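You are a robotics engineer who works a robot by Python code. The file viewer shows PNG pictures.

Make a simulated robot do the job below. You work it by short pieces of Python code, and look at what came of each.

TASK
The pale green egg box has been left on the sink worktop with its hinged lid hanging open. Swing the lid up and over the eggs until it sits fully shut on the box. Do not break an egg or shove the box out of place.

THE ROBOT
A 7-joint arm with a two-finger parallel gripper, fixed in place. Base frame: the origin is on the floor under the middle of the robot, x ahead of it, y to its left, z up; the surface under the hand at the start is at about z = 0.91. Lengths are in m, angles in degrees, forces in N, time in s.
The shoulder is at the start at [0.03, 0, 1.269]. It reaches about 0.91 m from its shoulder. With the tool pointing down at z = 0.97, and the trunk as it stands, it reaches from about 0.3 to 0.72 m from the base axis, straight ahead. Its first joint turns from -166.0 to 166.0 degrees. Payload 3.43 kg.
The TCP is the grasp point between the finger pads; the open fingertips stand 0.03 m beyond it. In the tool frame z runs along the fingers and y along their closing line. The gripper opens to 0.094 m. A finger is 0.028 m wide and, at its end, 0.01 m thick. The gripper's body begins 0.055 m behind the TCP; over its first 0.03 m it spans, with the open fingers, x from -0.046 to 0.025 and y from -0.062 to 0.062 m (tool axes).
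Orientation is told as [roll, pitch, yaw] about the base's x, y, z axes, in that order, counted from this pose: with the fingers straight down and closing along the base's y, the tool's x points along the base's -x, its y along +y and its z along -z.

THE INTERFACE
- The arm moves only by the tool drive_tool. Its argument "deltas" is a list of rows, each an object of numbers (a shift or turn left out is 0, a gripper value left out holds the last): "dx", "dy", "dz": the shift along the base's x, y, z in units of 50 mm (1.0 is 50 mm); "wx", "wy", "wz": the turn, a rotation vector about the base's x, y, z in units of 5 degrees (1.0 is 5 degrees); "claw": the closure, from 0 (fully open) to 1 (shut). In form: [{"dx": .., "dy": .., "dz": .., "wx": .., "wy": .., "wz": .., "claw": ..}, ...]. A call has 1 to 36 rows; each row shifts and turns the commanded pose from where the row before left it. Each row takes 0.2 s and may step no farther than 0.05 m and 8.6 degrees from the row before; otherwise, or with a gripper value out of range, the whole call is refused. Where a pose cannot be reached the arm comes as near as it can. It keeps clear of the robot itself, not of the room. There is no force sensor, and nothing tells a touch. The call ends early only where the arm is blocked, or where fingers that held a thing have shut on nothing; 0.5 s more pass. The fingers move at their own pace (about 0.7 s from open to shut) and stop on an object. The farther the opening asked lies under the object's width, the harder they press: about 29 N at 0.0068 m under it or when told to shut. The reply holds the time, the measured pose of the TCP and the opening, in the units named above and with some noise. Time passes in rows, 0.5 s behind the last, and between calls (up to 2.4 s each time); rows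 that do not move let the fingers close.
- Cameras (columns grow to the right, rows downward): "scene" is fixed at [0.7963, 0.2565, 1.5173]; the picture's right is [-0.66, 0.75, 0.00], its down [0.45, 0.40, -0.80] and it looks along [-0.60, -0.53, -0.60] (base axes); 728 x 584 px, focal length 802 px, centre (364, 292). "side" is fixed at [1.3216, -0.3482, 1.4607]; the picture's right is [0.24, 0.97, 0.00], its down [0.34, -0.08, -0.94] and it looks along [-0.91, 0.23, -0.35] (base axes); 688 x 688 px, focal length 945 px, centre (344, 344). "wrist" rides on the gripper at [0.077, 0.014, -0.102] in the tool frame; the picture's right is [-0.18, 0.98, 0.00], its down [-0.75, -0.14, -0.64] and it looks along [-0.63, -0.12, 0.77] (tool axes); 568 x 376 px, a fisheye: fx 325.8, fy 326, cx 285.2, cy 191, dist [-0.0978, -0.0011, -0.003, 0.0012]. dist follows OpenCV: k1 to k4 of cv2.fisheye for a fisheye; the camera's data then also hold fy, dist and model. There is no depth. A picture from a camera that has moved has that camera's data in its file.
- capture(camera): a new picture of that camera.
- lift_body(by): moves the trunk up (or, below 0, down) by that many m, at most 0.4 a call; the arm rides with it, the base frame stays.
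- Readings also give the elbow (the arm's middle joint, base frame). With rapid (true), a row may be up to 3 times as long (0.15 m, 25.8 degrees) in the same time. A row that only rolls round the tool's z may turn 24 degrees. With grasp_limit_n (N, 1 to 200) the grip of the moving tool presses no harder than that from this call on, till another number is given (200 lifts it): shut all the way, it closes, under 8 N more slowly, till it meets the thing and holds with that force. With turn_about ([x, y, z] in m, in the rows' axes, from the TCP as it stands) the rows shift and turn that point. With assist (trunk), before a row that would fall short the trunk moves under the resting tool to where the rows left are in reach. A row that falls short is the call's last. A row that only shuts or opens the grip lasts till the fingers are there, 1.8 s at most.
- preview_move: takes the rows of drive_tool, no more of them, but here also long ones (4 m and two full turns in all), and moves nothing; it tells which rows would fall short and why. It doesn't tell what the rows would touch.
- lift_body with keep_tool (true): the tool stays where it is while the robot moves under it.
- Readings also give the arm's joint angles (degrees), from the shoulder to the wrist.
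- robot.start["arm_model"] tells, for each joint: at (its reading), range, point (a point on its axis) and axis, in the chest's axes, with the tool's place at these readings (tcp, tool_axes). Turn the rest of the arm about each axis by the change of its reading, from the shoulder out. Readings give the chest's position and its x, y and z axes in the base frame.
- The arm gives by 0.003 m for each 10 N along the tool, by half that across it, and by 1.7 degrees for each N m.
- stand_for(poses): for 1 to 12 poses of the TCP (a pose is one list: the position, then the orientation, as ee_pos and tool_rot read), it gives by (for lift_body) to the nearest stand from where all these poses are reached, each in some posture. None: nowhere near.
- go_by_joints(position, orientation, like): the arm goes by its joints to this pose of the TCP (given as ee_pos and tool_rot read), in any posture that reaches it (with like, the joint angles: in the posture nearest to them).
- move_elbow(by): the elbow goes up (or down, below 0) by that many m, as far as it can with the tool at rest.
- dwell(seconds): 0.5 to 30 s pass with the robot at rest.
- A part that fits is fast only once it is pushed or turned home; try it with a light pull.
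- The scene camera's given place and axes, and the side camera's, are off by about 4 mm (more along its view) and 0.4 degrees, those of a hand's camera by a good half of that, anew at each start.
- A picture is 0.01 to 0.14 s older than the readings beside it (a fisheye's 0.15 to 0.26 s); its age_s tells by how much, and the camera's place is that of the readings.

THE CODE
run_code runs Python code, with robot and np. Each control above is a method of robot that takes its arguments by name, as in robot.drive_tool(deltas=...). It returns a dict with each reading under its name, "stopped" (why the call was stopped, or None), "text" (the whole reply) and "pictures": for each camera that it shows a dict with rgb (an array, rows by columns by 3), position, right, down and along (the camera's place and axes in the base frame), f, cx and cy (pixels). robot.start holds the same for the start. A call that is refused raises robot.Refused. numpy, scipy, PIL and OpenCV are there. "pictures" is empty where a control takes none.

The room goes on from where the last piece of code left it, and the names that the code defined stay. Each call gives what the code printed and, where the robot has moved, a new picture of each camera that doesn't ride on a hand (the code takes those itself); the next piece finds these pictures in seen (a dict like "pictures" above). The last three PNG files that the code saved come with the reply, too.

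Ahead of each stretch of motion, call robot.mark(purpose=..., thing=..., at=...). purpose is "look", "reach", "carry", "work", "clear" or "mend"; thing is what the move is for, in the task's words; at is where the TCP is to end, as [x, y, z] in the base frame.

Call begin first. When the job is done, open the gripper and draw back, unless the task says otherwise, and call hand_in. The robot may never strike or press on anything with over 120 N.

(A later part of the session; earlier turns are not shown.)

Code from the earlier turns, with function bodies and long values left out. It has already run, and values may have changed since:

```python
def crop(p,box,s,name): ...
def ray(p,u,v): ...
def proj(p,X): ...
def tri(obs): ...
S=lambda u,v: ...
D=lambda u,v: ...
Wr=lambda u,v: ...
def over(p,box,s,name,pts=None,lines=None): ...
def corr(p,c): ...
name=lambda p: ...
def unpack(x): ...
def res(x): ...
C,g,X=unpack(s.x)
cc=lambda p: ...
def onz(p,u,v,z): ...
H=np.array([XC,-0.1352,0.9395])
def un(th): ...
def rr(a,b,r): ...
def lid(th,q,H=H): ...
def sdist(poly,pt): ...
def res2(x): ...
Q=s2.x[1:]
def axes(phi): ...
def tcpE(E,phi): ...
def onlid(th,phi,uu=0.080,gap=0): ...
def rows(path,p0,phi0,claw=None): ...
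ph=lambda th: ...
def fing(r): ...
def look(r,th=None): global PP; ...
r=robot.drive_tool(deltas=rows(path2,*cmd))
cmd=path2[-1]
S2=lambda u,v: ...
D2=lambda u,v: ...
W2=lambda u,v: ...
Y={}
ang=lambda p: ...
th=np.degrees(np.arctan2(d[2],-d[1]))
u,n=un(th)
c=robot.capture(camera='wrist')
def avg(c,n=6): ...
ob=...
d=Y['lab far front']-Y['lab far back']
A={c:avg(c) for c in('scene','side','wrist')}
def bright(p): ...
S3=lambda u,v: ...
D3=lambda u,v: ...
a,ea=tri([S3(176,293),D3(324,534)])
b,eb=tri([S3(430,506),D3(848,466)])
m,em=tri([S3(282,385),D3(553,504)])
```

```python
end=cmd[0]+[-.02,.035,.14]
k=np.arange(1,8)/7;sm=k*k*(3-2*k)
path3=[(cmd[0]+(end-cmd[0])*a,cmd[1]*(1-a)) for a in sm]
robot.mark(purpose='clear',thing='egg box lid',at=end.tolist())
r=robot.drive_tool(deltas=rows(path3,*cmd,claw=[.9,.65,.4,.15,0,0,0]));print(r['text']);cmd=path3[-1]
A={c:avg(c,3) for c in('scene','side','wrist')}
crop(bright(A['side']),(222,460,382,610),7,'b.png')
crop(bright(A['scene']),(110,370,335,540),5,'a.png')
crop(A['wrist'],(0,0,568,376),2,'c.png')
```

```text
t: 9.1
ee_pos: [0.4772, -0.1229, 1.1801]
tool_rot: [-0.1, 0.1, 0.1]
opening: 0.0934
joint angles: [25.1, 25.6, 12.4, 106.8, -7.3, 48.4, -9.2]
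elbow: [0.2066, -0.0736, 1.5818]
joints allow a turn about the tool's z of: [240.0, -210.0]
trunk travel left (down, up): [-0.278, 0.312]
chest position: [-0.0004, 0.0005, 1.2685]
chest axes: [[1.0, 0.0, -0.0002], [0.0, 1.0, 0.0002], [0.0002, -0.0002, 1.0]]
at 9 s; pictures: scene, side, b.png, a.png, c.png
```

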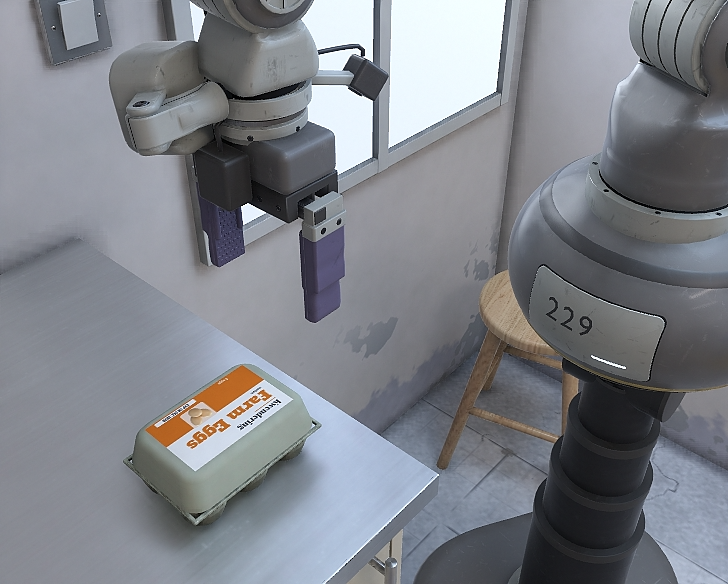

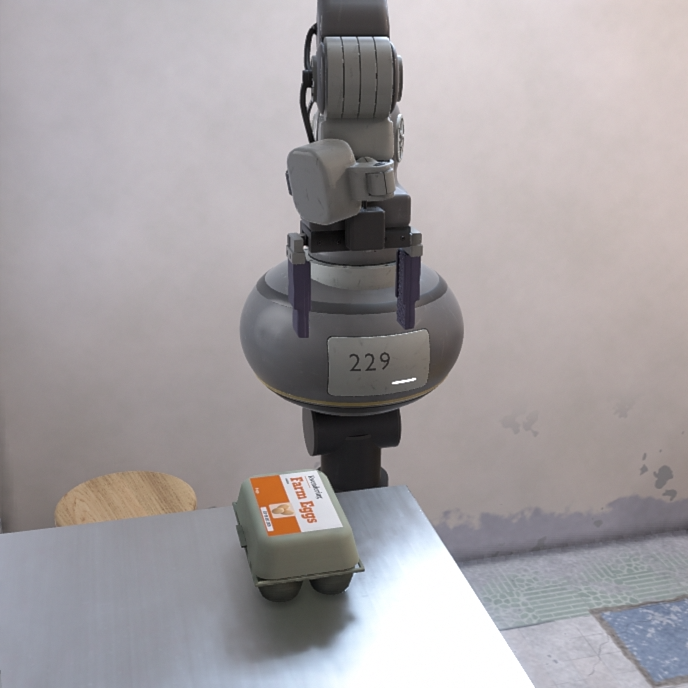

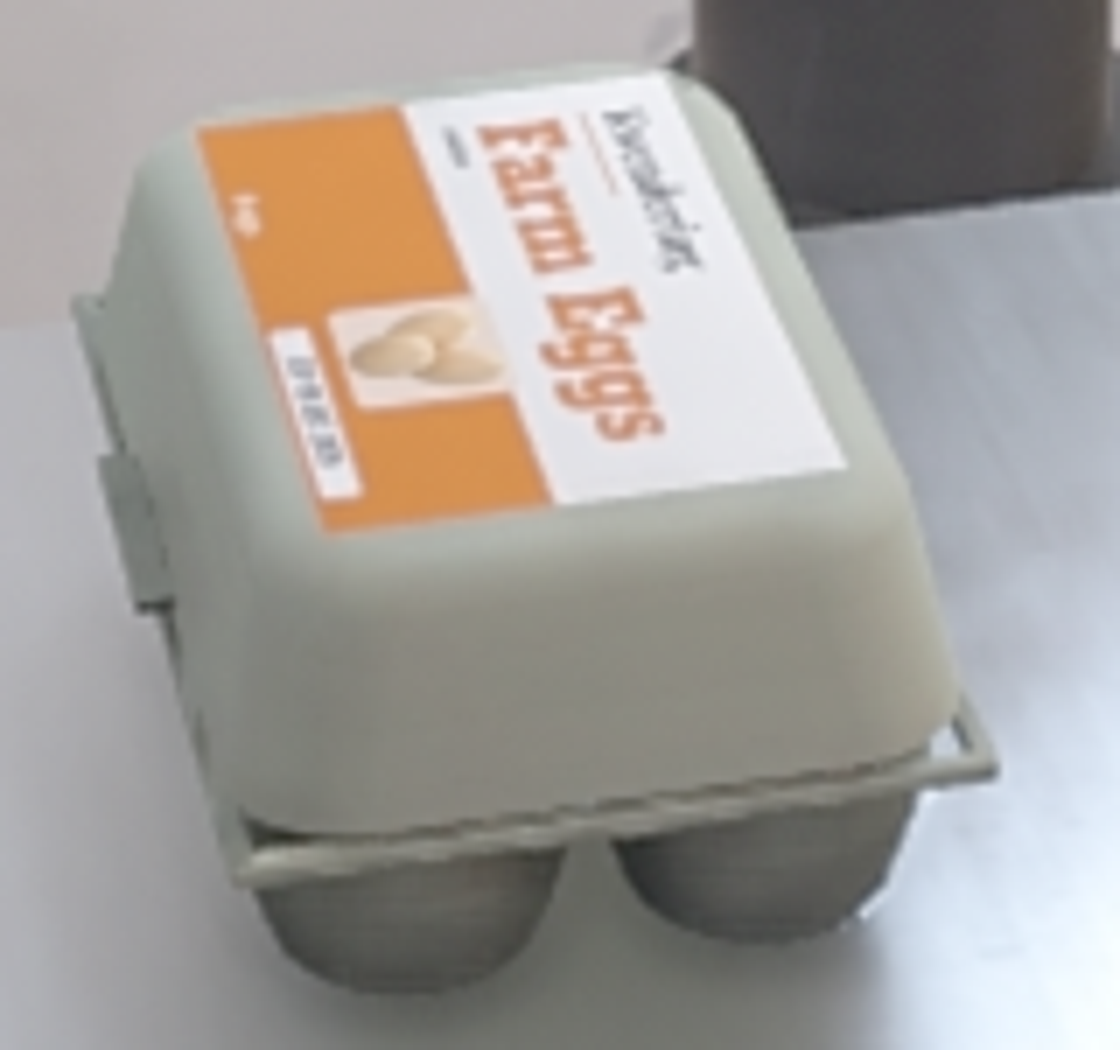

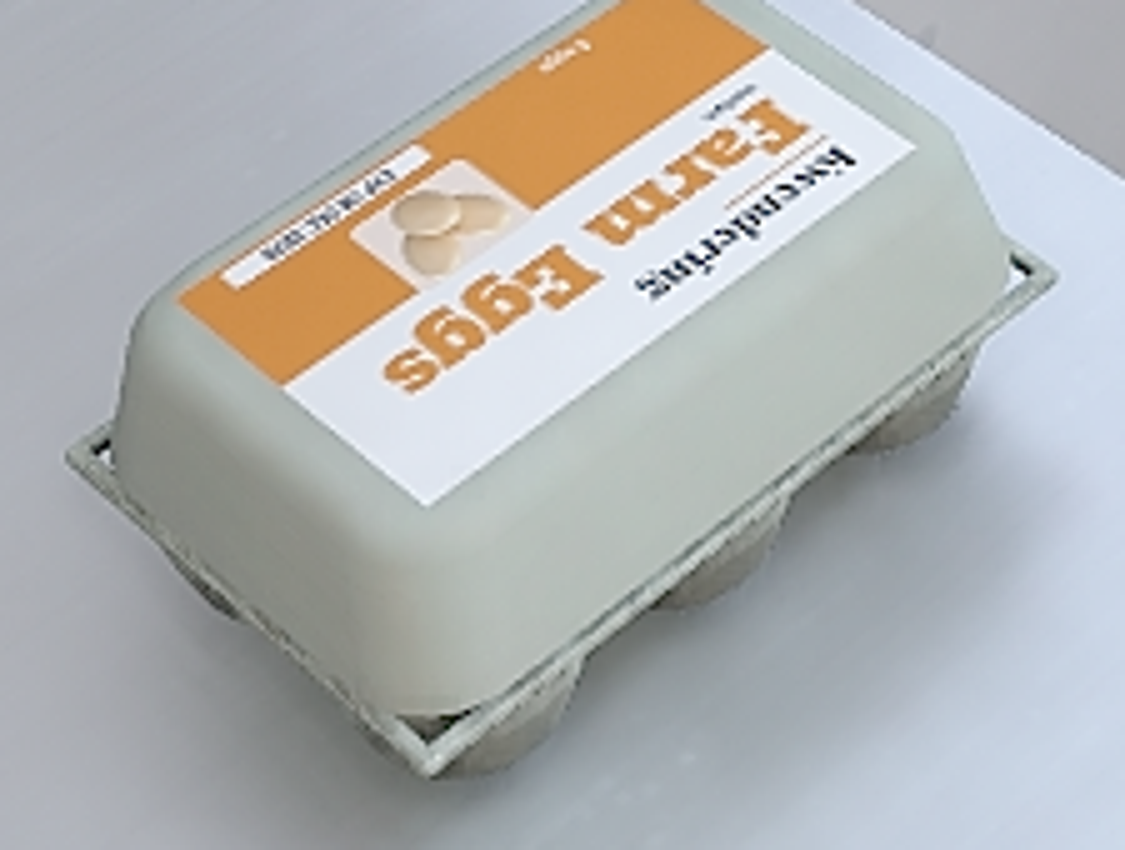

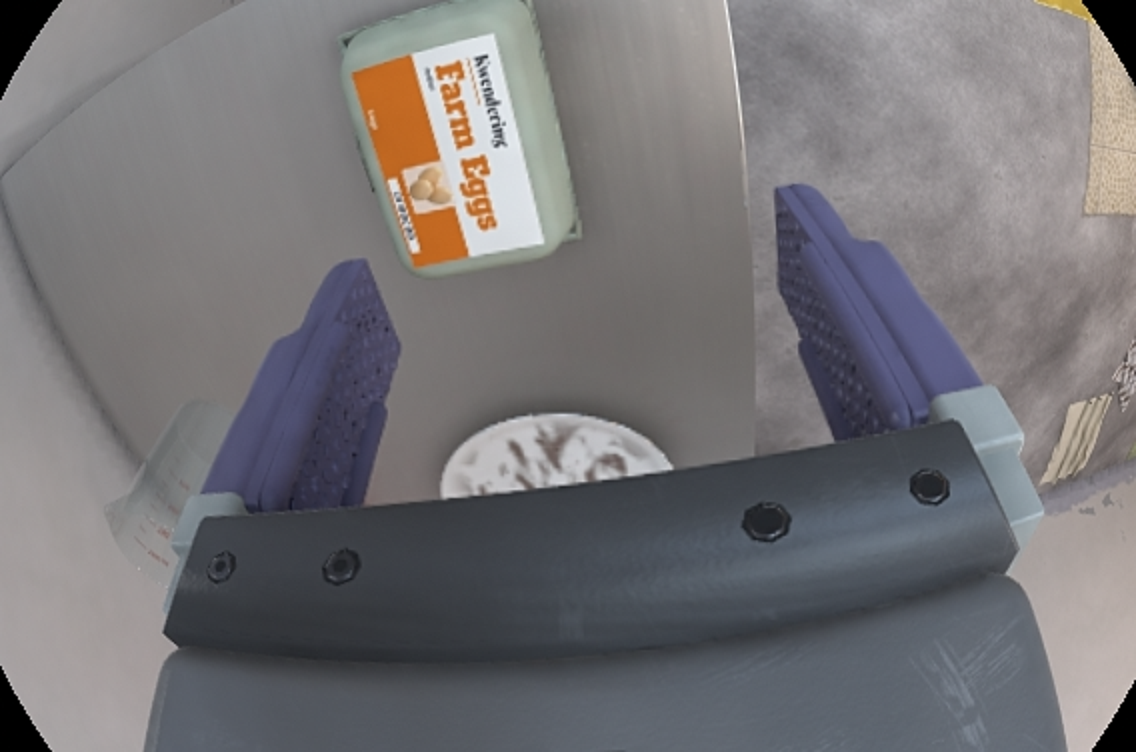

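Request:
hand_in()

```text
Handed in.
```

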